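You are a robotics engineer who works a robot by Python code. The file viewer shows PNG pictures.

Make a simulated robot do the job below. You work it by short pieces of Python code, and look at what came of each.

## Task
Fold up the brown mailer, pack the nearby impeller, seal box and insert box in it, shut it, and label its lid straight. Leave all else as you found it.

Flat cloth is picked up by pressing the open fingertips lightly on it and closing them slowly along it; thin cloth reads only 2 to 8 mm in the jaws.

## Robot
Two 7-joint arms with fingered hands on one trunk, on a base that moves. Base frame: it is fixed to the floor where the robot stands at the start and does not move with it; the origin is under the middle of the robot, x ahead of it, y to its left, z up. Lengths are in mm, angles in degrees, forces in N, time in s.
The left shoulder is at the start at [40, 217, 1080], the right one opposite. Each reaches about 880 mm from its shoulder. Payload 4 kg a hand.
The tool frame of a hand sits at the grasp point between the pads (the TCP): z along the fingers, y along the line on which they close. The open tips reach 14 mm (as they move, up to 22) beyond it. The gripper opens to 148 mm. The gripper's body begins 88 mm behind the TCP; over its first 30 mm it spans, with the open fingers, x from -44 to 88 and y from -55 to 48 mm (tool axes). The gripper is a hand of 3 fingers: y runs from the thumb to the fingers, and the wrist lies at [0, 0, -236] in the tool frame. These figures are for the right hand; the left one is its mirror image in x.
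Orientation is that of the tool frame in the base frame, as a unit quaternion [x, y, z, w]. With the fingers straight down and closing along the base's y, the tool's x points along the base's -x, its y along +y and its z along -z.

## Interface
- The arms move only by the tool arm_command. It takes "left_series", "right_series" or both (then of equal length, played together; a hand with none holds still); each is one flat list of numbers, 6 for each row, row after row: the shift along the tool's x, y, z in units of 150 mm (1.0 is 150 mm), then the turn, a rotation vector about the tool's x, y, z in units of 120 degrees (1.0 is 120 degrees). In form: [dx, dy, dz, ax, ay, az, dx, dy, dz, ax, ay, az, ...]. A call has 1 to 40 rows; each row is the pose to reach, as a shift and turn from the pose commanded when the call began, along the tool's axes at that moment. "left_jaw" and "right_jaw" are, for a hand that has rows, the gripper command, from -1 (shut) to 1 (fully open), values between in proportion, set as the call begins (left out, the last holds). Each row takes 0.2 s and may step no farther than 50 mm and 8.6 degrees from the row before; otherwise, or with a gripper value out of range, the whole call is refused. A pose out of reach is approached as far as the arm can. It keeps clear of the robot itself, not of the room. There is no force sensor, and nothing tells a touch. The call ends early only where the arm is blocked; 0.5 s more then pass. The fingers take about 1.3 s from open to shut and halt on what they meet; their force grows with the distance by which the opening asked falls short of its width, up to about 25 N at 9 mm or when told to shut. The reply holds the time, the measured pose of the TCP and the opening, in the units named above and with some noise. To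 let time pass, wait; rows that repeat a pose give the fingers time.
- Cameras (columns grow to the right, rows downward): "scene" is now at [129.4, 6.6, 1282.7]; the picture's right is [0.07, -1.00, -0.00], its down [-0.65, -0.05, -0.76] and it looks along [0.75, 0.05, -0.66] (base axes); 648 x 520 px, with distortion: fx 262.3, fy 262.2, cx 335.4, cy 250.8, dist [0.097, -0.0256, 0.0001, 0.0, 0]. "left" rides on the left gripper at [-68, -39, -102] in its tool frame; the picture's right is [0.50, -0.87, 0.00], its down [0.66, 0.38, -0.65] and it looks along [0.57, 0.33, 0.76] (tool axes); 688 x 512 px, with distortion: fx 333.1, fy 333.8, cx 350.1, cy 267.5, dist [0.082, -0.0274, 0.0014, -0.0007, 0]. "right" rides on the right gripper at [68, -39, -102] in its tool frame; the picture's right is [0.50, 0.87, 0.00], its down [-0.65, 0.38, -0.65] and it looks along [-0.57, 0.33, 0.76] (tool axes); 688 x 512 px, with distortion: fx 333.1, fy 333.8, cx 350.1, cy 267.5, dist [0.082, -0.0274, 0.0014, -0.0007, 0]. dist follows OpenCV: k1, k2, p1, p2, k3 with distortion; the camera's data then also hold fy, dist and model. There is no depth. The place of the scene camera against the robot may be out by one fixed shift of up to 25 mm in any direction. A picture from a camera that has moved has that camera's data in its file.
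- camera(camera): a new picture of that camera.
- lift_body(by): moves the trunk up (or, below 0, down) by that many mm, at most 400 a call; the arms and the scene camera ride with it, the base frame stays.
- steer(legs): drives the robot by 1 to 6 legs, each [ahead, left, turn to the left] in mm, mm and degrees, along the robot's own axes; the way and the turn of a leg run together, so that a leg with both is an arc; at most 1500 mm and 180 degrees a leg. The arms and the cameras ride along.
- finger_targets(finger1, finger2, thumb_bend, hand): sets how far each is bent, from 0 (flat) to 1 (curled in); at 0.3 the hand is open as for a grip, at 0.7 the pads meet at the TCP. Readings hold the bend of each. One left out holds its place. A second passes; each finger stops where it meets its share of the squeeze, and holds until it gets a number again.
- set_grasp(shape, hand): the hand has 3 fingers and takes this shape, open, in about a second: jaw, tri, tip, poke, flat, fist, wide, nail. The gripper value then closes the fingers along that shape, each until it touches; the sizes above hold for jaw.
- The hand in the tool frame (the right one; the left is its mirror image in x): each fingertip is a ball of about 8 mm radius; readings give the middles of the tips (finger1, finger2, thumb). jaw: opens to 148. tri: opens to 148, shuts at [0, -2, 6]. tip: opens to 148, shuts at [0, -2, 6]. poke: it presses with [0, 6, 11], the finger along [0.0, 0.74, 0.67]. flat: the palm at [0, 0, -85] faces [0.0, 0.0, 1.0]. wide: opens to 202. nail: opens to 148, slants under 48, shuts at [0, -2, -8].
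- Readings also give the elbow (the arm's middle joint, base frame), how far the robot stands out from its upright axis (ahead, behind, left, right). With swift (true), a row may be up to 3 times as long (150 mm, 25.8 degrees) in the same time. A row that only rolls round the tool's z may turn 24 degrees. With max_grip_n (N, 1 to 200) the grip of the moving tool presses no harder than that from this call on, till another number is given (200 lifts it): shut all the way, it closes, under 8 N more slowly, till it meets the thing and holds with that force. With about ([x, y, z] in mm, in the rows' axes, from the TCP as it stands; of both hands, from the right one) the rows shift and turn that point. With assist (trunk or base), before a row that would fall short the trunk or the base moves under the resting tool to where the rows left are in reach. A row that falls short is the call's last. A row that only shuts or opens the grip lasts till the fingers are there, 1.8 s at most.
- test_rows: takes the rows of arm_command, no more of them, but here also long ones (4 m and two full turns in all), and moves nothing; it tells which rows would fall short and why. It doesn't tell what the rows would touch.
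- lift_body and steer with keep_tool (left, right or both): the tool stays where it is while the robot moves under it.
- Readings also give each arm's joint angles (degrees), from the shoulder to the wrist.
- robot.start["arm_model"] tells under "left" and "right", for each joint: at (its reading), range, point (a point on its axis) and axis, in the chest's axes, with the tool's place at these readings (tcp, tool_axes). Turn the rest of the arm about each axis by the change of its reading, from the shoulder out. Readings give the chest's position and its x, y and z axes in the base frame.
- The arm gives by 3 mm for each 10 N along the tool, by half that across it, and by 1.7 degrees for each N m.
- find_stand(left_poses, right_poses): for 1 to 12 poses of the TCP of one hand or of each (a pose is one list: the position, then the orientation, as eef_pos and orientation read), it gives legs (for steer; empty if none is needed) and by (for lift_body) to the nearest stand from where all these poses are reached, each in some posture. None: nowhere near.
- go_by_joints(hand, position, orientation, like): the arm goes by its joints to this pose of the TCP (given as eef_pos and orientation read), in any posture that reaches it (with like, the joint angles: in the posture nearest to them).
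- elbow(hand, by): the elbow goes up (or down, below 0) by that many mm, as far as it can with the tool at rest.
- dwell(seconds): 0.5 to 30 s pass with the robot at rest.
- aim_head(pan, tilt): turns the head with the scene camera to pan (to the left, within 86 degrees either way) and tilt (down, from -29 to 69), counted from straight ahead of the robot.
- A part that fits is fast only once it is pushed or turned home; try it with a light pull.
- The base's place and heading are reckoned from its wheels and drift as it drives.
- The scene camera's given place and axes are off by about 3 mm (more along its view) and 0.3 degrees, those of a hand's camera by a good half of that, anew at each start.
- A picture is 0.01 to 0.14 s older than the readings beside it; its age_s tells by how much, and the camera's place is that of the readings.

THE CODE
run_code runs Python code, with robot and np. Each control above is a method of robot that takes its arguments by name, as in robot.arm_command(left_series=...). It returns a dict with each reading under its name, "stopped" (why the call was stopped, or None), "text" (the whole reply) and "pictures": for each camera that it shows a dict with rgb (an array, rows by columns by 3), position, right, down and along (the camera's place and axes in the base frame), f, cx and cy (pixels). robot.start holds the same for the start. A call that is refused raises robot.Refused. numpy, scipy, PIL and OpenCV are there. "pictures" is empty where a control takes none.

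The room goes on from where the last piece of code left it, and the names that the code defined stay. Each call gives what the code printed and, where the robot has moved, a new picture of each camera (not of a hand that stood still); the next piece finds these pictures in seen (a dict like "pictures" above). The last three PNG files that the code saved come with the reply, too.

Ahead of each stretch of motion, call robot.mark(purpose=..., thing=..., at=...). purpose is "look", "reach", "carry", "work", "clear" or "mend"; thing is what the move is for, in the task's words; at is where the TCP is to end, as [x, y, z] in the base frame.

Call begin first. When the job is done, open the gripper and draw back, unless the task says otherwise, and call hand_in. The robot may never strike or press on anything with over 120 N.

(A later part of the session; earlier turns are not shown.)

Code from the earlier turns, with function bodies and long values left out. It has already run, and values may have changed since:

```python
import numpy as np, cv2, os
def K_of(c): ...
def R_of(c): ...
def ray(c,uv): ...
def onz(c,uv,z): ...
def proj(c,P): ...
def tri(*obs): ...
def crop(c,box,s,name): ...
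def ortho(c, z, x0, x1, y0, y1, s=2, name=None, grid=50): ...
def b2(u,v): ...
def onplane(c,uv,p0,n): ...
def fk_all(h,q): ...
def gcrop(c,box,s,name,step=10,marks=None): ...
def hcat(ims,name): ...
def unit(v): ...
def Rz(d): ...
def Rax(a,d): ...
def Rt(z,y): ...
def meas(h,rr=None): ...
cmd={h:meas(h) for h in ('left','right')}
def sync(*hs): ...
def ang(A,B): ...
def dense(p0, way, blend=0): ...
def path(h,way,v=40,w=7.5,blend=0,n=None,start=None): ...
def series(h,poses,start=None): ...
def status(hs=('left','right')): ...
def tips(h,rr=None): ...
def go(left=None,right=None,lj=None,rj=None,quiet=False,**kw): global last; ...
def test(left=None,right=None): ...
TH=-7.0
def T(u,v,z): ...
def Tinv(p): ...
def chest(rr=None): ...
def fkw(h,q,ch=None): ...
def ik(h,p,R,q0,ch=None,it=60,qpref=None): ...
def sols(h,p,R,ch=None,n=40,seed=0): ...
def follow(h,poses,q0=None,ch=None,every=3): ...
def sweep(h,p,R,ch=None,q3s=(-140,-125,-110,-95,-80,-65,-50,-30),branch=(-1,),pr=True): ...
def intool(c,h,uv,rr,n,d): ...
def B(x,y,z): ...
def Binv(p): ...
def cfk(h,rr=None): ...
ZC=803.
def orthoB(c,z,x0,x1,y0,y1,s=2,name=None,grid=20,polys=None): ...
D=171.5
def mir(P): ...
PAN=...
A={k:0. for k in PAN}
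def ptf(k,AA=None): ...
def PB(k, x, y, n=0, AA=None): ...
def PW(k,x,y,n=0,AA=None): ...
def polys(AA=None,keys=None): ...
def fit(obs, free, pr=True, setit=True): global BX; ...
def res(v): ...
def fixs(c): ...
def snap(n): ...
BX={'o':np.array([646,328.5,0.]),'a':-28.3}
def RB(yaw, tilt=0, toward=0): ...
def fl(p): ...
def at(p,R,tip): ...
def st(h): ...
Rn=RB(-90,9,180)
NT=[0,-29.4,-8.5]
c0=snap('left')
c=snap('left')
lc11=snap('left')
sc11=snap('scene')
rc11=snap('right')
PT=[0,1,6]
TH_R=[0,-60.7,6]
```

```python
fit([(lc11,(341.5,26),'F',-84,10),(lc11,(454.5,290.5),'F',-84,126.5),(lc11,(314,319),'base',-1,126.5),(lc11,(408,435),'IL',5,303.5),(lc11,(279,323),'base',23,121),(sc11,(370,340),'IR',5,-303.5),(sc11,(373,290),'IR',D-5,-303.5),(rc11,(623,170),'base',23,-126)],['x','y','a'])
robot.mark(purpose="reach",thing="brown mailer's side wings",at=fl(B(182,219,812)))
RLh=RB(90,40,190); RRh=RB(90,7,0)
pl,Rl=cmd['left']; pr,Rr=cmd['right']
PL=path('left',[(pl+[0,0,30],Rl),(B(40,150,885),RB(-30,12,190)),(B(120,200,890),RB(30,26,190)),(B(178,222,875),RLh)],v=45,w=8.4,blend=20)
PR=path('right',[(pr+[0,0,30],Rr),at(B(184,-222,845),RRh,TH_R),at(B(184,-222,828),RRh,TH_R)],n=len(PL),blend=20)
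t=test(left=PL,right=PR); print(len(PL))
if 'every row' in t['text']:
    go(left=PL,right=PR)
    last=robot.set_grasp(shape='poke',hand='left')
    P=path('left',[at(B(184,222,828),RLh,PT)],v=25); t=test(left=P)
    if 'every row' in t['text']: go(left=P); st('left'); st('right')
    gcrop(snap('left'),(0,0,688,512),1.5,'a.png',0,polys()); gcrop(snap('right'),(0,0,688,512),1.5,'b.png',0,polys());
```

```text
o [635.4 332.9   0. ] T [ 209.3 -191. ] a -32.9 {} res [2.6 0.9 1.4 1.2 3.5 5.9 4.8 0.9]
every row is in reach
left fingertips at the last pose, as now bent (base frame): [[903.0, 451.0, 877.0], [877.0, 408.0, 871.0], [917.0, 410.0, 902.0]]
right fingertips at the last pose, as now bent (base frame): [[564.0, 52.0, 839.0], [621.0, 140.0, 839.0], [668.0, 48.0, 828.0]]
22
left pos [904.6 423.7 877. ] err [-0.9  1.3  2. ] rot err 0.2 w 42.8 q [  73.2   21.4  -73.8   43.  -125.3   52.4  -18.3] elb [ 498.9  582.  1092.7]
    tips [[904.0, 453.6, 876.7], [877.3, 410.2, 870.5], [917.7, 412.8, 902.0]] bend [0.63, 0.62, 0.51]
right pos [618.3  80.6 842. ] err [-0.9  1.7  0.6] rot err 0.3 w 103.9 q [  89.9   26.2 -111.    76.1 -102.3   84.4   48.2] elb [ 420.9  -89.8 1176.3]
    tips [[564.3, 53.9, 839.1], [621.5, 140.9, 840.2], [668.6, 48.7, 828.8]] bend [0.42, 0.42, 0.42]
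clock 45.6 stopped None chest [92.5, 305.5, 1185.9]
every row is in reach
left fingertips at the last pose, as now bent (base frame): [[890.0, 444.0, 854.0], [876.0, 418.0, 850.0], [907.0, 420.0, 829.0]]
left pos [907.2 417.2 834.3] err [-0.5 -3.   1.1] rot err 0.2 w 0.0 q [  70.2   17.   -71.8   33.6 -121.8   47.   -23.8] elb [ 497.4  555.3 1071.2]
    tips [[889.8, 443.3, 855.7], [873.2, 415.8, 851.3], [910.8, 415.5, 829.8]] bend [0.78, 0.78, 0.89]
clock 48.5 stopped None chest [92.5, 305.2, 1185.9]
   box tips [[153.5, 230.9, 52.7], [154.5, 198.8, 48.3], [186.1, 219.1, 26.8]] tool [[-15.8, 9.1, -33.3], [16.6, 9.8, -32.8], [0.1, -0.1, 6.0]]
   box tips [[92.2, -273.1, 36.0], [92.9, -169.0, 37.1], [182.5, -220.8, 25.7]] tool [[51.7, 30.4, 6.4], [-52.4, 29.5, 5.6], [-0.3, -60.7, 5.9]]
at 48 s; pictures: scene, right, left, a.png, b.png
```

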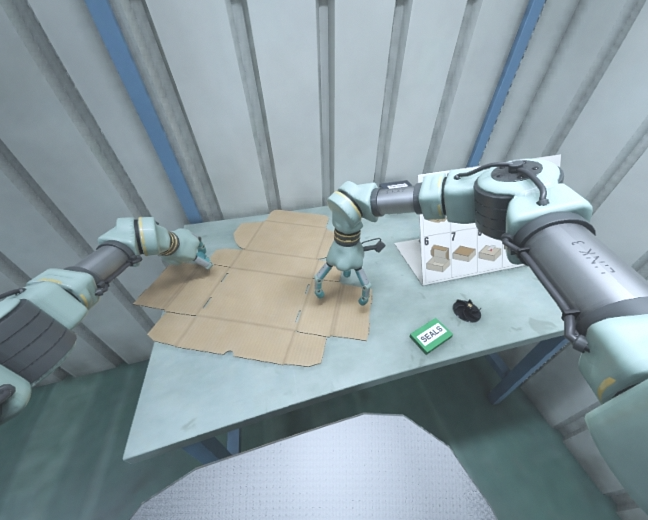

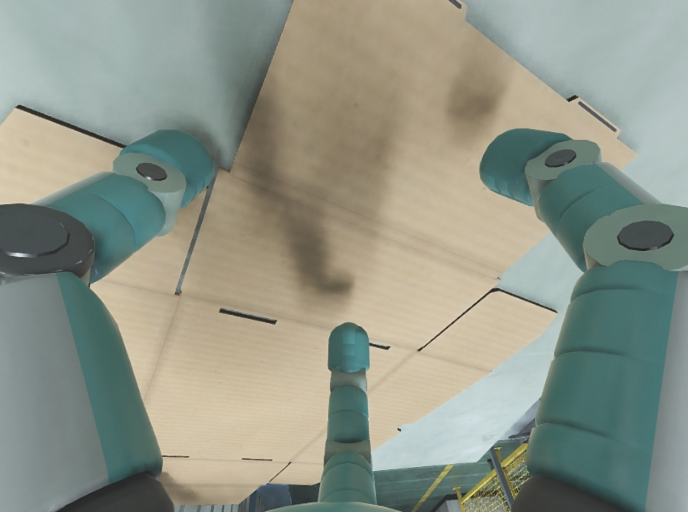

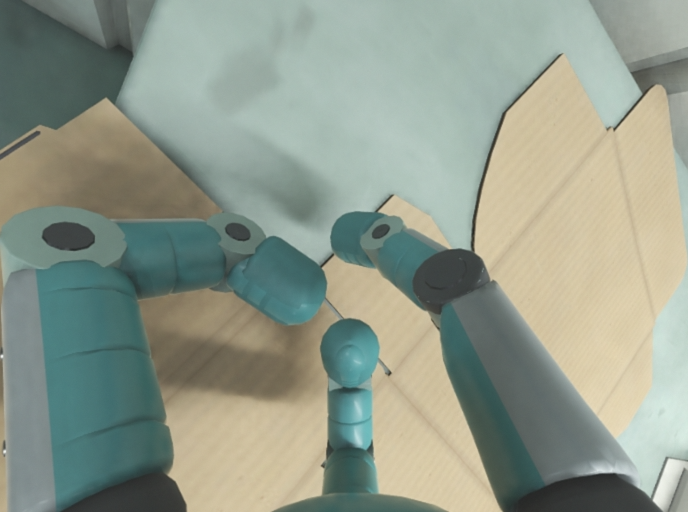

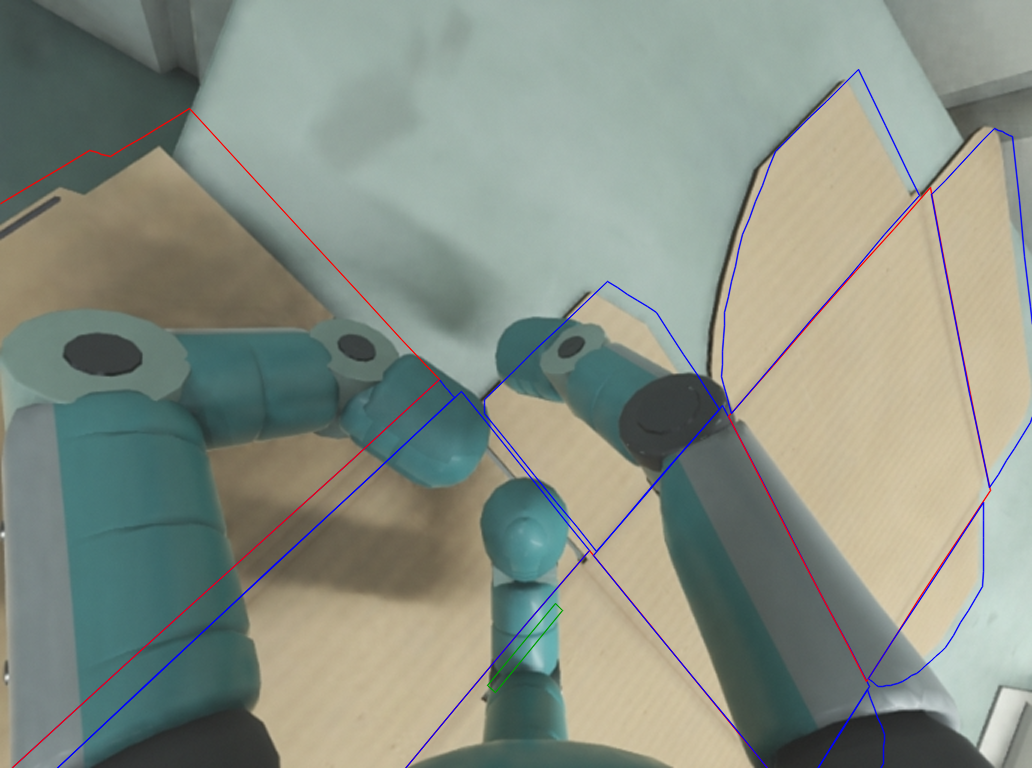

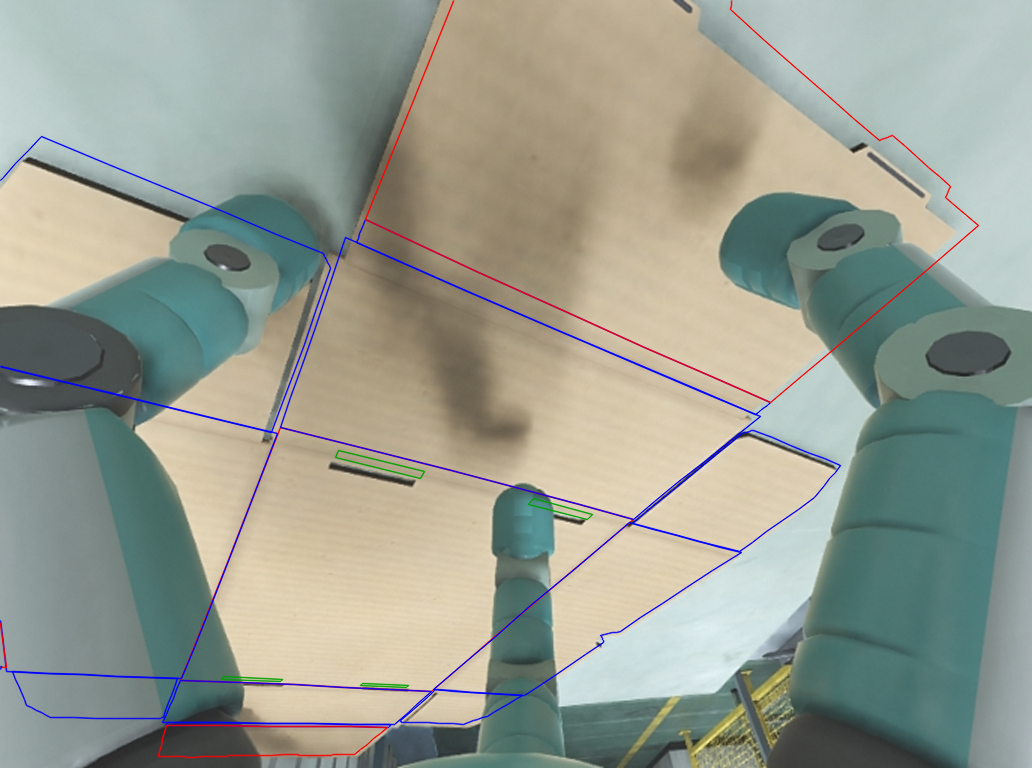

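```python
lc=snap('left'); rc=snap('right')
obs=[(lc,(107,98),'IL',D-5,303.5),(lc,(389,373),'base',D+1,126.5),(lc,(394,195),'KL',D+65,206.5),(rc,(178,293),'base',D+1,-126.5),(rc,(419,350),'base',-1,-126.5),(rc,(16,107),'KR',D+65,-206.5),(rc,(229,171),'OR',D+1,-214),(rc,(637,156),'IR',5,-303.5)]
fit(obs,['x','y','a'])
for c,uv,k,x,y in obs: print(Binv(onz(c,uv,ZC))[:2],x,y)
st('left');st('right')
```

```text
o [633.2 334.8   0. ] T [ 206.8 -189.4] a -31.9 {} res [6.3 1.  3.8 2.3 1.6 3.1 3.  4.5]
[164.9 297.3] 166.5 303.5
[172.9 125.1] 172.5 126.5
[235.6 202.7] 236.5 206.5
[ 174.6 -124.9] 172.5 -126.5
[  -1.2 -124.3] -1 -126.5
[ 239.  -203.3] 236.5 -206.5
[ 170.4 -211.5] 172.5 -214
[   6.1 -299.1] 5 -303.5
   box tips [[160.5, 227.8, 52.7], [160.9, 195.7, 48.3], [192.9, 215.3, 26.8]] tool [[-15.8, 9.1, -33.3], [16.6, 9.8, -32.8], [0.1, -0.1, 6.0]]
   box tips [[90.2, -275.1, 36.0], [92.8, -171.0, 37.1], [181.5, -224.4, 25.7]] tool [[51.7, 30.4, 6.4], [-52.4, 29.5, 5.6], [-0.3, -60.7, 5.9]]
at 48 s; pictures: none, as the robot has not moved
```

```python
for k,(par,hp,ax,P) in list(PAN.items()):
    f=lambda x,y:(x*0.988 if x<0 else x, y*0.986)
    PAN[k]=(par,f(*hp) if hp else None,ax,[f(*p) for p in P])
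HW=128.2; YE=124.8; YO=211.; YR=218.4; YI=299.; H=83.
robot.mark(purpose="work",thing="brown mailer",at=fl(T(226,56,812)))
B0=dict(BX); B1={'o':T(48,-155,0),'a':TH}
wl=[at(B(185,216,807.5),RLh,PT)]; wr=[at(B(185,-216,807.5),RRh,TH_R)]
PL=path('left',wl,v=10,n=3); PR=path('right',wr,v=10,n=3)
N=16
for i in range(N+1):
    s=i/N; BX={'o':B0['o']*(1-s)+B1['o']*s,'a':B0['a']*(1-s)+B1['a']*s}
    PL.append(at(B(177.5,211,807.5),RB(90,40-20*s,190),PT)); PR.append(at(B(177.5,-211,807.5),RB(90,7,0),TH_R))
t=test(left=PL,right=PR)
if 'every row' in t['text']:
    go(left=PL,right=PR); st('left'); st('right')
    gcrop(snap('scene'),(60,220,420,480),3,'a.png',0,polys()); gcrop(snap('right'),(0,0,688,512),1.5,'b.png',0,polys());
else: BX=B0
```

```text
every row is in reach
left fingertips at the last pose, as now bent (base frame): [[662.0, 592.0, 844.0], [657.0, 561.0, 841.0], [682.0, 576.0, 809.0]]
right fingertips at the last pose, as now bent (base frame): [[534.0, 117.0, 818.0], [546.0, 220.0, 818.0], [629.0, 158.0, 808.0]]
left pos [678.9 575.1 815.5] err [-1.6 -0.8  2. ] rot err 0.5 w 0.0 q [  63.7   54.1  -79.5   98.9 -148.3   83.1   24.5] elb [ 400.3  767.8 1090.8]
    tips [[660.8, 591.4, 844.6], [656.5, 559.4, 841.9], [679.3, 574.7, 810.2]] bend [0.78, 0.78, 0.9]
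right pos [570.4 165.6 820.7] err [-0.7  1.1 -0.2] rot err 0.6 w 103.8 q [  88.7   18.5 -113.1   85.9 -106.8   81.7   42. ] elb [ 443.3  -42.2 1169.9]
    tips [[533.4, 118.0, 818.0], [547.0, 221.2, 818.3], [629.6, 158.6, 808.0]] bend [0.42, 0.42, 0.42]
clock 53.6 stopped None chest [92.2, 306.7, 1189.1]
   box tips [[154.9, 223.6, 41.6], [154.6, 191.3, 38.9], [175.3, 209.3, 7.2]] tool [[-15.8, 9.1, -33.3], [16.6, 9.8, -32.8], [0.7, 1.4, 5.1]]
   box tips [[86.2, -261.7, 15.0], [87.1, -157.6, 15.3], [176.8, -209.7, 5.0]] tool [[51.7, 30.4, 6.4], [-52.4, 29.5, 5.6], [-0.3, -60.7, 5.9]]
at 54 s; pictures: scene, right, left, a.png, b.png
```

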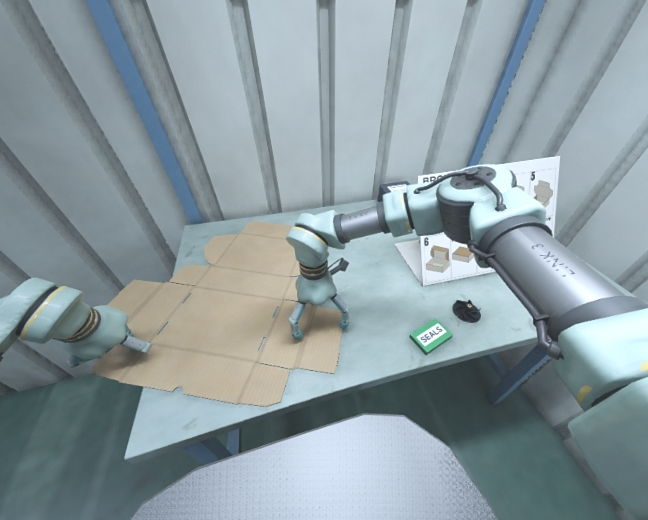

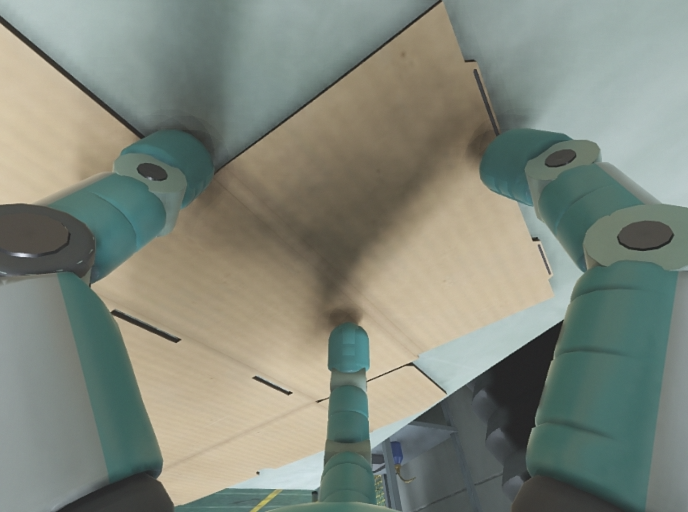

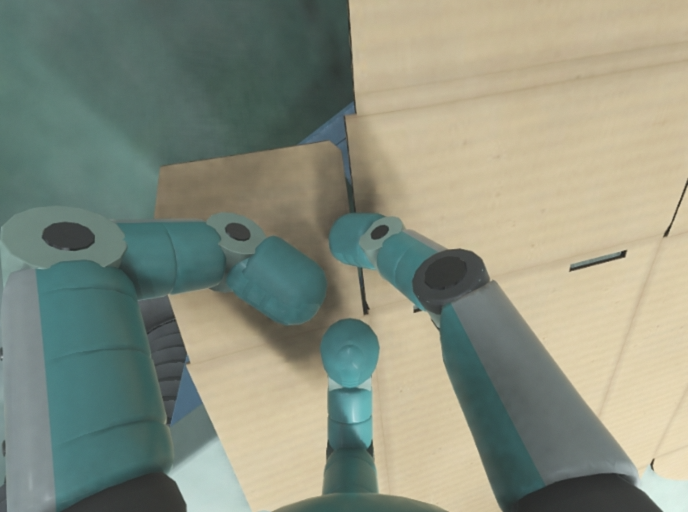

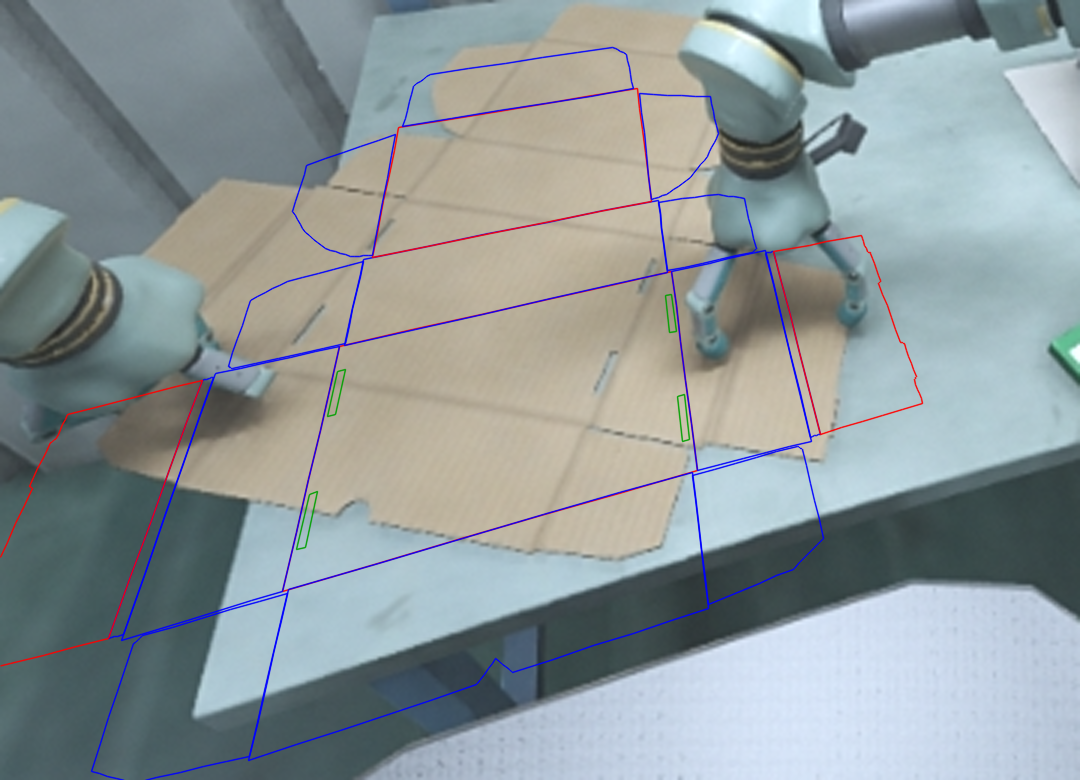

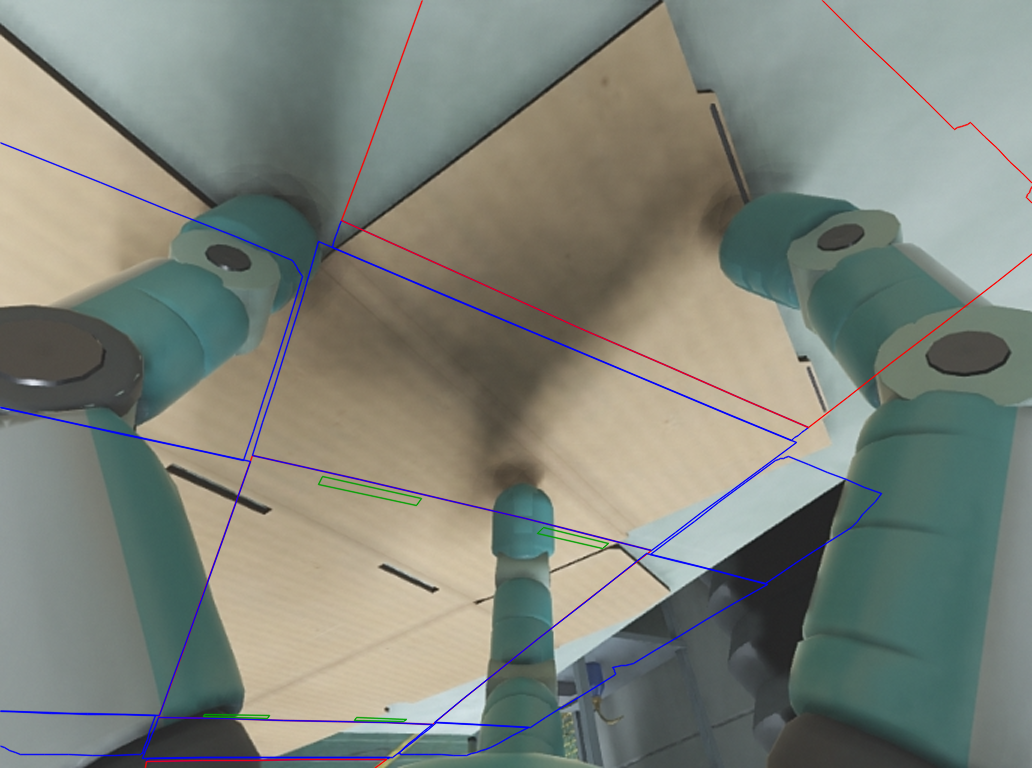

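```python
lc=snap('left'); rc=snap('right'); sc=snap('scene')
BX={'o':T(140,-130,0),'a':-33}
obs=[(lc,(366,313),'base',-1,YE),(lc,(666,236),'base',D+1,YE),(lc,(345,116),'OL',-1,YO),(rc,(317,402),'base',-1,-YE),(rc,(443,2),'IR',D-5,-YI),(rc,(552,295),'IR',5,-YI),(sc,(334.5,373),'IR',5,-YI)]
fit(obs,['x','y','a']); st('left'); st('right')
print([Tinv(B(D,y,0))[:2] for y in (200,230,260,290)])
gcrop(sc,(60,220,420,480),3,'a.png',0,polys()); gcrop(lc,(0,0,688,512),1.5,'b.png',0,polys());
```

```text
o [595.3 430.    0. ] T [157.6 -99.5] a -32.8 {} res [1.5 0.9 0.7 1.5 1.6 1.8 1.4]
   box tips [[-32.2, 171.1, 41.6], [-18.5, 141.9, 38.9], [-7.6, 167.1, 7.2]] tool [[-15.8, 9.1, -33.3], [16.6, 9.8, -32.8], [0.7, 1.4, 5.1]]
   box tips [[116.7, -295.9, 15.0], [72.3, -201.7, 15.3], [175.7, -209.7, 5.0]] tool [[51.7, 30.4, 6.4], [-52.4, 29.5, 5.6], [-0.3, -60.7, 5.9]]
[array([399. ,   6.1]), array([412. ,  33.1]), array([425.1,  60.2]), array([438.1,  87.2])]
at 54 s; pictures: a.png, b.png
```

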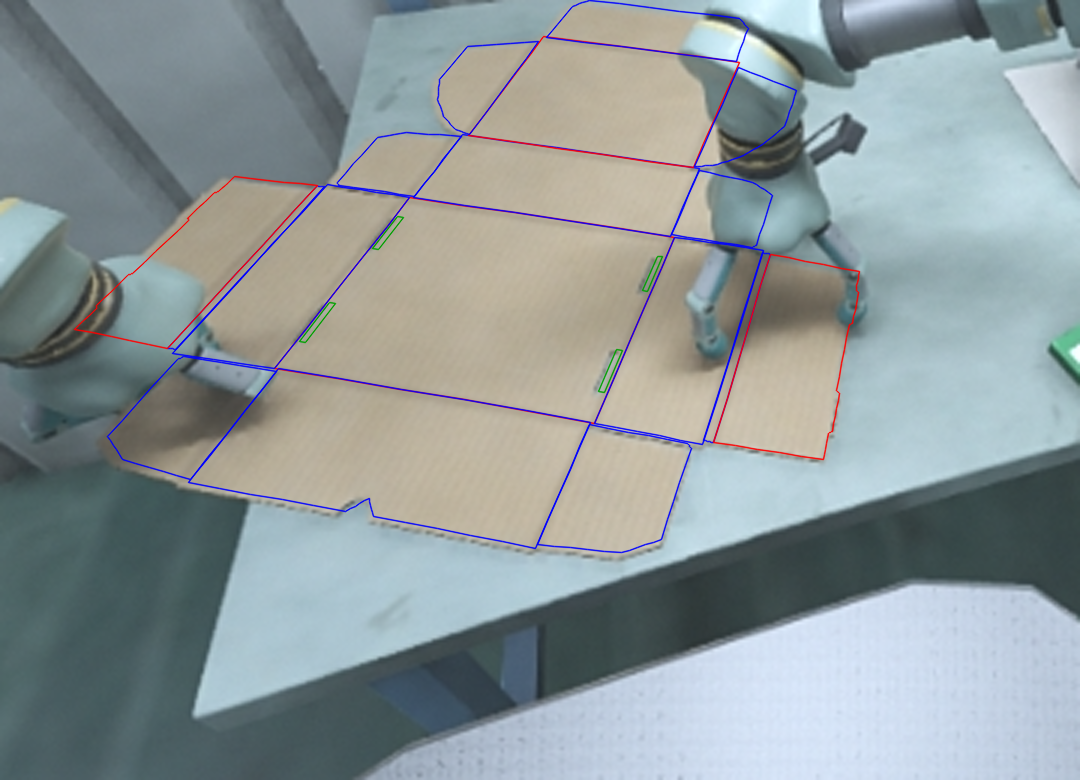

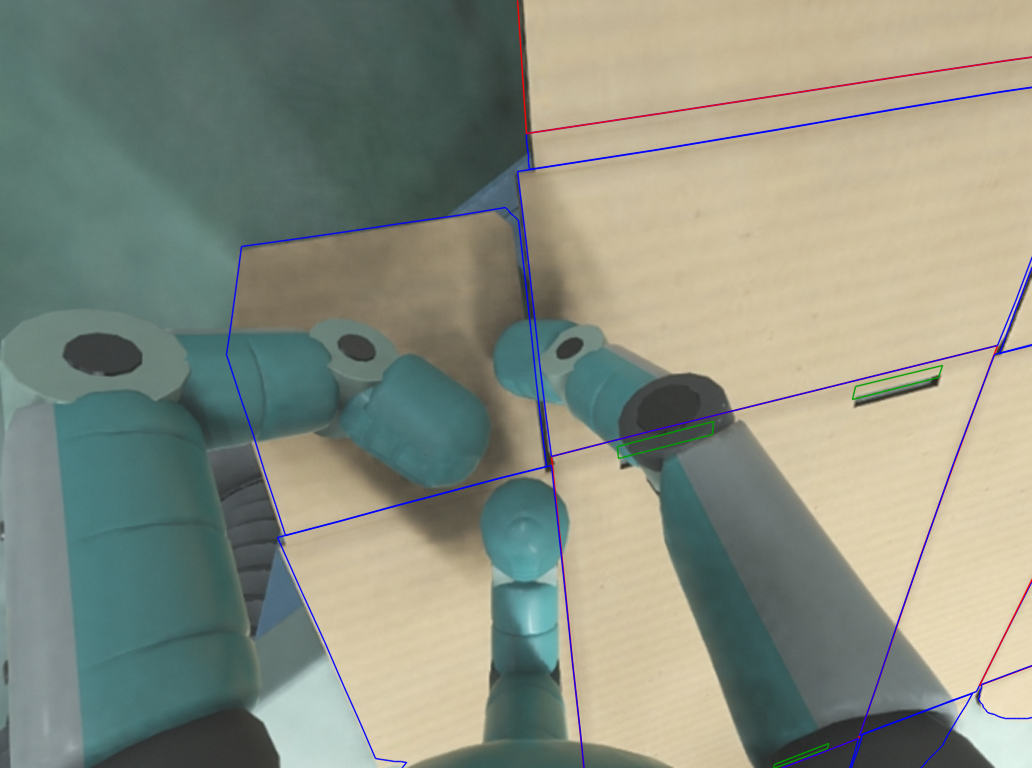

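```python
robot.mark(purpose="mend",thing="brown mailer",at=fl(T(226,73,805)))
B0=dict(BX); piv=B(176.5,-210,0)
pl,Rl=cmd['left']
Ra=RB(90,36,190)
PL=path('left',[(pl+[0,0,25],Rl),at(B(190,230,835),Ra,PT),at(B(190,230,800),Ra,PT)],v=35,blend=16)
N=10
for i in range(N+1):
    s=i/N; a=B0['a']*(1-s)+TH*s; BX={'o':piv-Rz(a)@np.array([176.5,-210,0]),'a':a}
    PL.append(at(B(177.5,228,800),RB(90,36-12*s,190),PT))
t=test(left=PL)
if 'every row' in t['text']:
    go(left=PL); st('left'); st('right'); print(Tinv(BX['o']))
    gcrop(snap('scene'),(20,220,420,500),3,'a.png',0,polys()); gcrop(snap('right'),(0,0,688,512),1.5,'b.png',0,polys());
else: BX=B0
```

```text
every row is in reach
left fingertips at the last pose, as now bent (base frame): [[662.0, 608.0, 835.0], [658.0, 577.0, 832.0], [683.0, 592.0, 802.0]]
left pos [681.7 591.2 805.6] err [-1.3 -1.1 -0.3] rot err 0.6 w 0.0 q [  59.    56.2  -76.2   99.8 -151.9   78.6   26.3] elb [ 384.7  778.9 1076.5]
    tips [[660.6, 607.8, 832.5], [657.5, 575.6, 830.4], [683.7, 591.6, 800.1]] bend [0.78, 0.78, 0.89]
clock 57.9 stopped None chest [91.8, 306.9, 1189.1]
   box tips [[151.9, 240.2, 29.5], [152.7, 207.9, 27.4], [176.8, 227.0, -2.9]] tool [[-15.8, 10.3, -33.0], [16.6, 9.8, -32.8], [-0.3, 0.5, 5.8]]
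   box tips [[84.9, -261.4, 14.9], [86.0, -157.3, 15.5], [175.4, -209.5, 4.5]] tool [[51.7, 30.4, 6.4], [-52.4, 29.5, 5.6], [-0.3, -60.7, 5.9]]
[  48.9 -155.3    0. ]
at 58 s; pictures: scene, left, a.png, b.png
```

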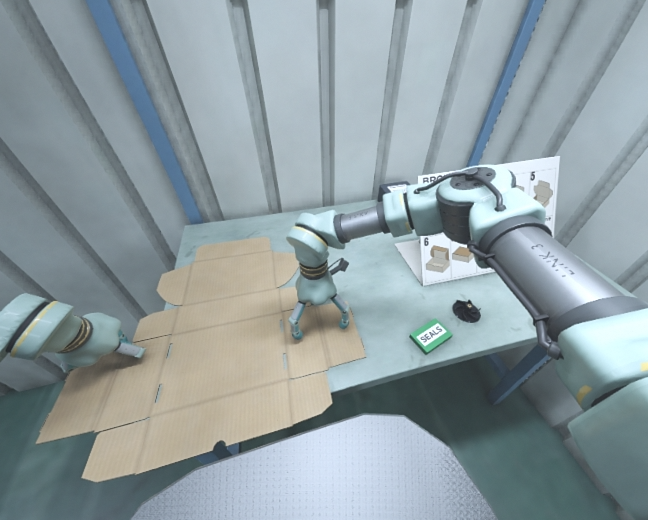

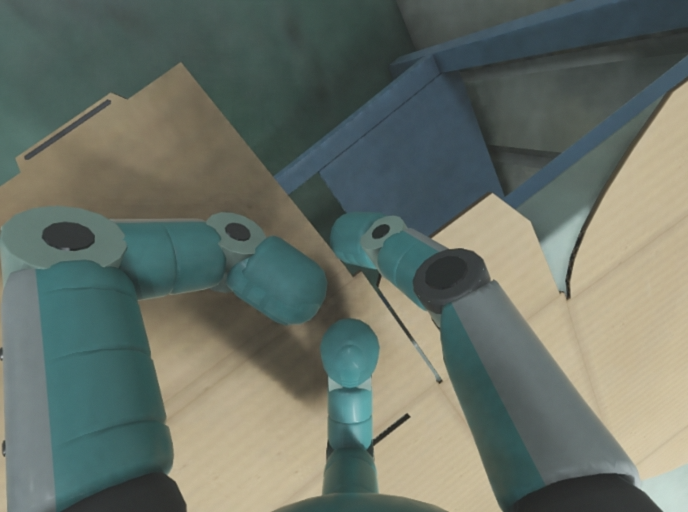

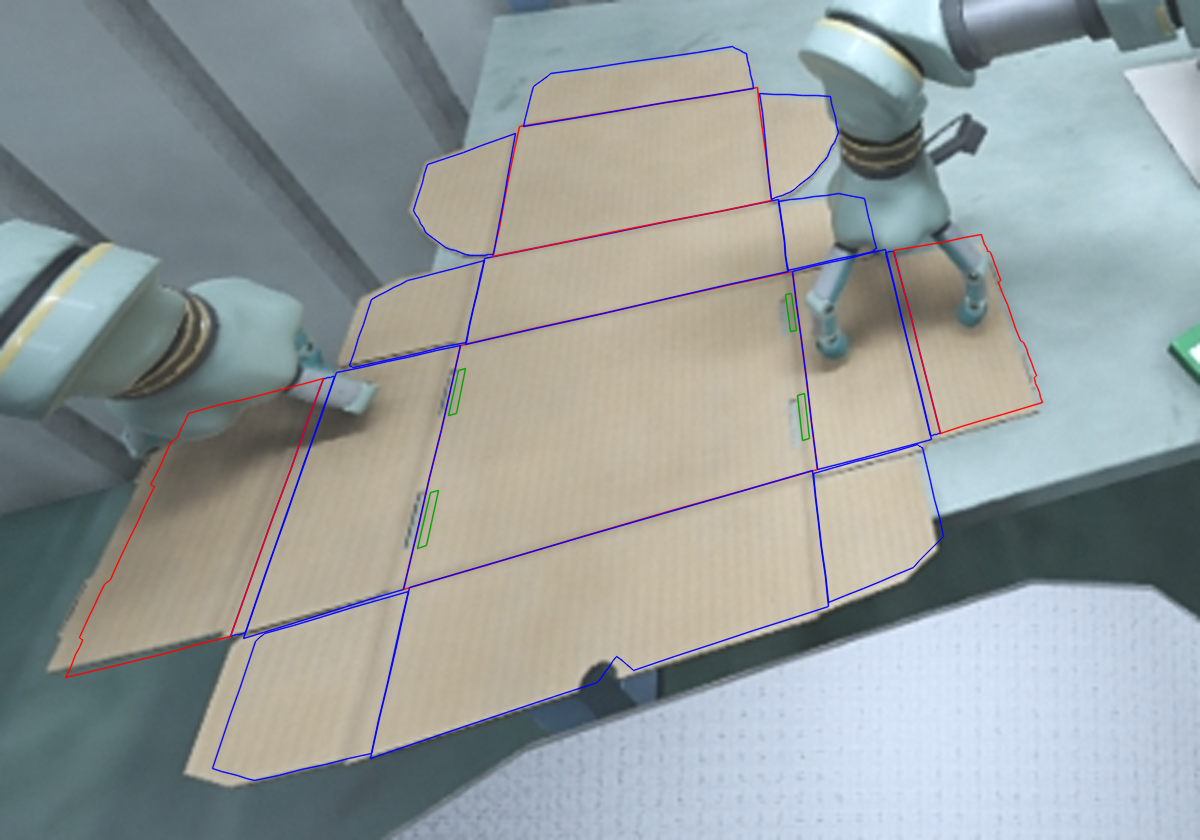

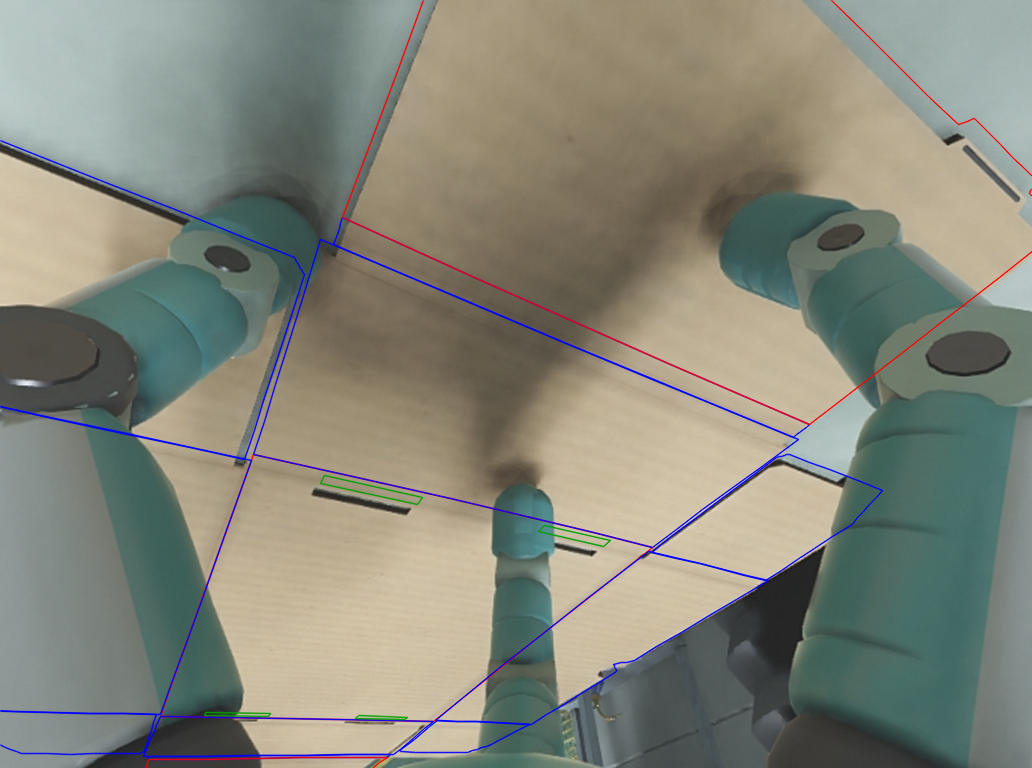

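```python
def polys(AA=None,keys=None):
    o=[]
    for k in keys or PAN:
        P=[PW(k,x,y,0,AA) for x,y in PAN[k][3]]; P.append(P[0]); Q=[]
        for a,b in zip(P[:-1],P[1:]): Q+=list(np.linspace(a,b,6))
        o.append((np.array(Q),(255,0,0) if k in('base','lid','IL','IR') else (0,0,255)))
    if not keys or 'base' in keys:
        for sy in(1,-1):
            for x0,x1 in((23,58),(113,149)): o.append((np.array([B(x,sy*y,ZC) for x,y in[(x0,119.5),(x1,119.5),(x1,124),(x0,124),(x0,119.5)]]),(0,160,0)))
    return o
lc=snap('left'); rc=snap('right'); sc=snap('scene')
obs=[(lc,(440,381),'base',D+1,YE),(lc,(493,193),'KL',D+65,203.6),(lc,(568,298),'lid',257,118.3),(rc,(160,309),'base',D+1,-YE),(rc,(428,371),'base',-1,-YE),(rc,(222,170),'OR',D+1,-YO),(sc,(366,357),'IR',5,-YI),(sc,(81,477),'FL',-64,203.6)]
fit(obs,['x','y','a'])
print('table edge',Tinv(onz(sc,(331,393),800)),Tinv(onz(sc,(520,346),800)),Tinv(onz(sc,(174,270),800)),Tinv(onz(sc,(184,226),800)))
def AA(**k): d=dict(A); d.update(k); return d
def fpath(Y,Rf,angs,r=70):
    return [at(PW('F',-r,Y,-11,AA(F=a)),Rf,PT) for a in angs]
for yaw in (225,240):
    Rf=RB(yaw,35,yaw-90); print(yaw)
    sweep('left',*at(B(-99,85,788),Rf,PT),q3s=(-125,-110,-95,-80)); print(); sweep('left',*fpath(85,Rf,[110])[0],q3s=(-125,-110,-95,-80))
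```

```text
o [481.  394.1   0. ] T [  48.5 -149.1] a -8.0 {} res [1.2 1.6 2.3 4.2 1.5 0.6 1.8 5.7]
table edge [  -3.3 -355.8  800. ] [  -8.9 -800.7  800. ] [450.8  10.7 800. ] [676.  15. 800.]
225

   [  94.   69. -125.  137. -147.   45. -152.] [ 344.  831. 1183.] 7
   [  82.   71. -110.  137. -145.   49. -159.] [ 332.  836. 1159.] 7
   [  70.   72.  -95.  137. -143.   54. -165.] [ 322.  839. 1138.] 7
   [  57.   72.  -80.  137. -143.   59. -171.] [ 312.  840. 1117.] 1
240

   [  67.   69.  -95.  143. -163.   68. -144.] [ 336.  829. 1126.] 1
   [  55.   69.  -80.  143. -162.   72. -150.] [ 324.  830. 1102.] 1
at 58 s; pictures: none, as the robot has not moved
```

```python
def chain(rz,d,rad=9):
    o=[]
    for (r0,z0),(r1,z1) in zip(rz[:-1],rz[1:]):
        for s in np.linspace(0,1,5)[:-1]: r_=r0+(r1-r0)*s; o.append([d[0]*r_,d[1]*r_,z0+(z1-z0)*s,rad])
    o.append([d[0]*rz[-1][0],d[1]*rz[-1][0],rz[-1][1],8]); return o
def jawchain(r):
    sl=np.radians(np.interp(r,[8,60,82,109],[40,22,-10,-40])); z=np.interp(r,[82,109],[6,-12])
    dj=np.array([r+21*np.sin(sl),z-21*np.cos(sl)]); b=np.array([35,-93.]); v=dj-b; L=min(np.linalg.norm(v),85.9); l1,l2=52,34
    a=np.arctan2(v[0],v[1])+np.arccos((l1*l1+L*L-l2*l2)/(2*l1*L)); return [tuple(b),tuple(b+l1*np.array([np.sin(a),np.cos(a)])),tuple(dj),(r,z)]
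CURL=[(35,-93),(64.5,-47.7),(38,-25),(19,-33)]; POKE=[(35,-93),(29,-41),(11,-10),(-1,6)]
def hand(h,th=POKE,f1=CURL,f2=None):
    sx=1 if h=='right' else -1; f2=f2 or f1
    parts={'thumb':chain(th,(0,-1)),'f1':chain(f1,(sx*.866,.5)),'f2':chain(f2,(-sx*.866,.5)),
     'palm':[[30*np.cos(a),30*np.sin(a),-104,18] for a in np.radians(np.arange(30,390,60))]+[[0,0,-128,42],[0,0,-170,38],[0,0,-205,42],[0,0,-245,55]],
     'cam':[[sx*70,-40,-105,13],[sx*77,-44,-114,16],[sx*55,-31,-120,9]]}
    return {k:np.array(v,float) for k,v in parts.items()}
def pdist(P,rad,k,A_=None):
    R,t=ptf(k,A_); q=(np.array([Binv(p) for p in P])-[0,0,ZC]-t)@R; poly=np.array(PAN[k][3],np.float32)
    d2=np.array([max(0,-cv2.pointPolygonTest(poly,(float(x),float(y)),True)) for x,y,_ in q]); dn=np.maximum(np.abs(q[:,2]+1.5)-1.5,0)
    return np.hypot(d2,dn)-rad
def tdist(P,rad):
    q=np.array([Tinv(p) for p in P]); d=np.stack([np.maximum(-q[:,0]-3,0)+np.maximum(q[:,0]-680,0),np.maximum(q[:,1]-6,0),np.maximum(q[:,2]-800,0)+np.maximum(770-q[:,2],0)],1)
    return np.linalg.norm(d,axis=1)-rad
def wsph(pose,hm): return {k:(v[:,:3]@pose[1].T+pose[0],v[:,3]) for k,v in hm.items()}
def clear(pose,hm,A_=None,lim=12,other=None):
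    o=[]; W=wsph(pose,hm)
    for part,(P,rad) in W.items():
        for k in PAN:
            d=pdist(P,rad,k,A_).min()
            if d<lim: o.append('%s-%s %.0f'%(part,k,d))
        d=tdist(P,rad).min()
        if d<lim: o.append('%s-table %.0f'%(part,d))
        if other:
            d=min((np.linalg.norm(P[:,None]-Q[None],axis=2)-rad[:,None]-r2[None]).min() for Q,r2 in wsph(*other).values())
            if d<30: o.append('%s-other %.0f'%(part,d))
    return ', '.join(o)
HP={'left':hand('left'),'right':hand('right')}
def RP(k,A_,yaw,tilt,toward):   # orientation riding with panel k
    Rb=Rz(BX['a']); return Rb@ptf(k,A_)[0]@Rb.T@RB(yaw,tilt,toward)
def backpose(a,x=325,y=166,n=-12,az=None,tilt=46):
    az=np.interp(a,[0,15,60,115],[143,140,100,72]) if az is None else az
    A_=AA(K=a); return at(PW('lid',x,y,n,A_),RP('lid',A_,az+90,tilt,az),PT)
print(Tinv(B(325,166,0)))
hold=(at(B(55,-10,811),RB(90,25,180),[0,30,6]),hand('right',jawchain(10),jawchain(60)))
for a in (0,15,30,45,60,75,90,105,118): print(a,clear(backpose(a),HP['left'],AA(K=a),other=hold),'| holder:',clear(*hold,AA(K=a),lim=15))
sweep('left',*backpose(0,n=-16),q3s=(-125,-110,-95,-80,-65));
```

```text
[376.5  11.    0. ]
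0 thumb-DL -3, thumb-table -3 | holder: f1-base 0, f1-table 3, f2-base 0, f2-table 3
15 thumb-DL -3 | holder: f1-base 0, f1-table 3, f2-base 0, f2-table 3
30 thumb-DL -2 | holder: f1-base 0, f1-table 3, f2-base 0, f2-table 3
45 thumb-DL -2 | holder: f1-base 0, f1-table 3, f2-base 0, f2-table 3
60 thumb-DL -2 | holder: f1-base 0, f1-table 3, f2-base 0, f2-table 3
75 thumb-DL -3 | holder: f1-base 0, f1-table 3, f2-base 0, f2-table 3
90 thumb-DL -4 | holder: f1-base 0, f1-table 3, f2-base 0, f2-table 3
105 thumb-DL -5 | holder: f1-base 0, f1-table 3, f2-base 0, f2-table 3
118 thumb-DL -5 | holder: f1-base 0, f1-table 3, f2-base 0, f2-table 3, palm-tuck 1, cam-lid 3
   [  79.   36. -125.   50.  -11.   26.   91.] [ 475.  674. 1112.] 22
   [  74.   38. -110.   50.  -36.   29.  105.] [ 465.  684. 1093.] 37
   [ 68.  39. -95.  50. -58.  33. 114.] [ 455.  689. 1073.] 48
   [ 62.  39. -80.  50. -75.  39. 119.] [ 447.  689. 1053.] 48
   [ 57.  37. -65.  50. -91.  45. 120.] [ 439.  684. 1032.] 48
at 58 s; pictures: none, as the robot has not moved
```

```python
lc=snap('left'); print('table left edge',[Tinv(onz(lc,uv,800))[:2] for uv in [(519,208),(660,98)]])
FT=[0,30,6]
pl,Rl=cmd['left']; pr,Rr=cmd['right']
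pre=at(B(283,207,786),backpose(0)[1],PT)
PL=path('left',[(pl+Rz(TH)@np.array([8,5,35]),Rl),at(B(235,240,860),RB(160,32,165),PT),(pre[0]+[0,0,40],pre[1]),pre],v=40,w=8.4,blend=16)
Rh=RB(90,25,180)
PR=path('right',[(pr+[0,0,25],Rr),at(B(55,-10,840),Rh,FT),at(B(55,-10,818),Rh,FT)],n=len(PL),blend=16)
for p in PL[-6:]: print(clear(p,HP['left']))
PA=[at(B(325,170,786),pre[1],PT)]+[backpose(a,y=168) for a in range(3,116,7)]
t=test(left=PL+PA[:1],right=PR); t2=test(left=PL[::3]+PL[-1:]+PA,right=PR[::3]+PR[-1:]); print(len(PL))
q=follow('left',PL+PA,every=4)
```

```text
table left edge [array([299.2,  30.7]), array([376.4,  32.8])]





f1-KL 11
every row is in reach
left fingertips at the last pose, as now bent (base frame): [[799.0, 520.0, 821.0], [822.0, 543.0, 821.0], [825.0, 517.0, 787.0]]
right fingertips at the last pose, as now bent (base frame): [[526.0, 326.0, 818.0], [540.0, 429.0, 818.0], [614.0, 366.0, 856.0]]
every row is in reach
left fingertips at the last pose, as now bent (base frame): [[597.0, 574.0, 926.0], [583.0, 566.0, 954.0], [620.0, 545.0, 949.0]]
right fingertips at the last pose, as now bent (base frame): [[526.0, 326.0, 818.0], [540.0, 429.0, 818.0], [614.0, 366.0, 856.0]]
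20
0 [693.1 596.3 840.8] q [  63.   56.  -75.   98. -149.   82.   24.] e 0 0 elb [ 392.  779. 1092.] wr [ 598.  593. 1056.]
4 [717.3 598.6 852.6] q [  58.   55.  -64.   92. -141.   79.   46.] e 0 0 elb [ 386.  777. 1077.] wr [ 620.  624. 1066.]
8 [741.4 600.7 863.6] q [  52.   54.  -52.   88. -138.   75.   70.] e 0 0 elb [ 380.  774. 1058.] wr [ 629.  648. 1066.]
12 [759.7 587.4 852.4] q [  48.   49.  -43.   78. -131.   74.   89.] e 0 0 elb [ 388.  752. 1033.] wr [ 653.  665. 1047.]
16 [777.  571.7 837.6] q [  44.   43.  -33.   69. -126.   71.  108.] e 0 0 elb [ 390.  726. 1004.] wr [ 666.  680. 1015.]
20 [823.  520.5 789.4] q [  47.   29.  -28.   49. -124.   64.  112.] e 0 0 elb [426. 652. 985.] wr [703. 640. 953.]
24 [814.1 520.5 856.3] q [  37.   33.  -19.   64. -109.   56.   90.] e 0 0 elb [384. 684. 959.] wr [663. 669. 960.]
28 [774.3 527.2 917.5] q [ 33.  38. -14.  70. -93.  63.  45.] e 0 0 elb [360. 715. 960.] wr [639. 710. 979.]
32 [709.7 536.5 952.7] q [ 19.  41.  -4.  86. -86.  60.  15.] e 0 0 elb [298. 741. 937.] wr [574. 727. 982.]
36 [635.7 546.8 952.8] q [  2.  36.  11.  98. -79.  59. -22.] e 0 0 elb [216. 729. 897.] wr [491. 733. 942.]
37 [617.7 549.2 947.1] q [ -2.  33.  14.  99. -77.  60. -33.] e 0 0 elb [195. 717. 885.] wr [471. 733. 925.]
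at 58 s; pictures: scene
```

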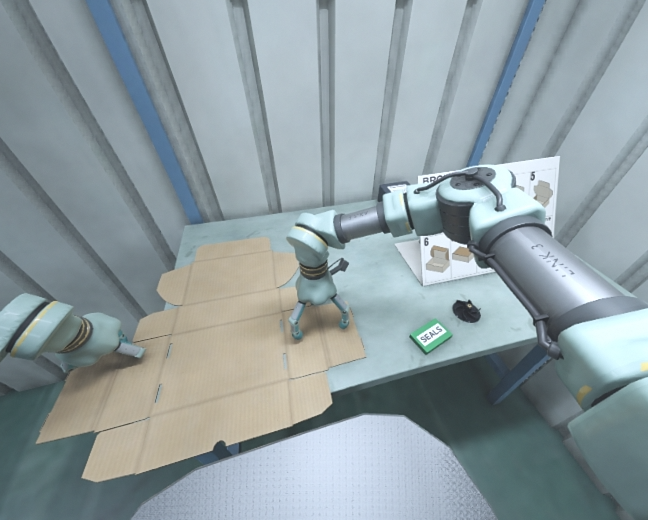

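```python
robot.mark(purpose="reach",thing="brown mailer's back wall and lid",at=fl(pre[0]))
go(left=PL,right=PR)
last=robot.finger_targets(thumb_bend=0.68,hand='right')
go(right=path('right',[at(B(55,-10,805.5),Rh,FT)],v=7)); st('right'); st('left')
lc=snap('left')
tab=[(np.array([T(u,0,z) for u in np.linspace(0,680,30)]),(255,255,0)) for z in (800,)]+[(np.array([T(0,v,800) for v in np.linspace(0,-700,30)]),(255,255,0))]
gcrop(lc,(0,0,688,512),1.7,'a.png',0,polys()+tab);
```

```text
left pos [785.5 562.7 793. ] err [-1.1 -0.3  3.6] rot err 0.4 w 0.0 q [  39.    38.1  -27.4   62.8 -120.8   64.8  116.3] elb [381.6 706.5 974.3]
    tips [[762.6, 563.5, 823.3], [785.6, 586.3, 822.8], [788.5, 559.3, 789.3]] bend [0.78, 0.78, 0.89]
right pos [558.1 374.2 835.9] err [-0.4  1.2 -0.2] rot err 0.3 w 103.7 q [  90.5  -10.6 -116.5   95.  -142.5   86.7   91.1] elb [ 462.7  138.1 1180.2]
    tips [[526.4, 326.3, 817.5], [541.1, 429.4, 818.1], [615.1, 366.7, 856.3]] bend [0.42, 0.42, 0.42]
clock 63.1 stopped None chest [91.6, 308.8, 1187.7]
right pos [555.6 375.3 829.7] err [-2.9  2.3  6.1] rot err 0.5 w 51.3 q [  89.4  -10.6 -116.8   94.1 -142.7   86.    90.8] elb [ 463.   136.5 1172.3]
    tips [[525.1, 326.0, 813.8], [539.1, 429.0, 812.9], [568.4, 372.4, 829.1]] bend [0.42, 0.43, 0.68]
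clock 65.2 stopped None chest [91.6, 307.4, 1187.8]
   box tips [[53.1, -61.2, 10.8], [52.7, 42.7, 9.9], [89.6, -9.3, 26.1]] tool [[52.9, 28.2, 4.6], [-51.0, 28.3, 5.4], [1.2, -11.6, 6.0]]
   box tips [[254.3, 207.7, 21.1], [273.8, 233.5, 20.6], [280.5, 207.1, -12.9]] tool [[-15.8, 10.3, -33.0], [16.6, 9.8, -32.8], [-0.3, 0.5, 5.8]]
at 65 s; pictures: scene, right, left, a.png
```

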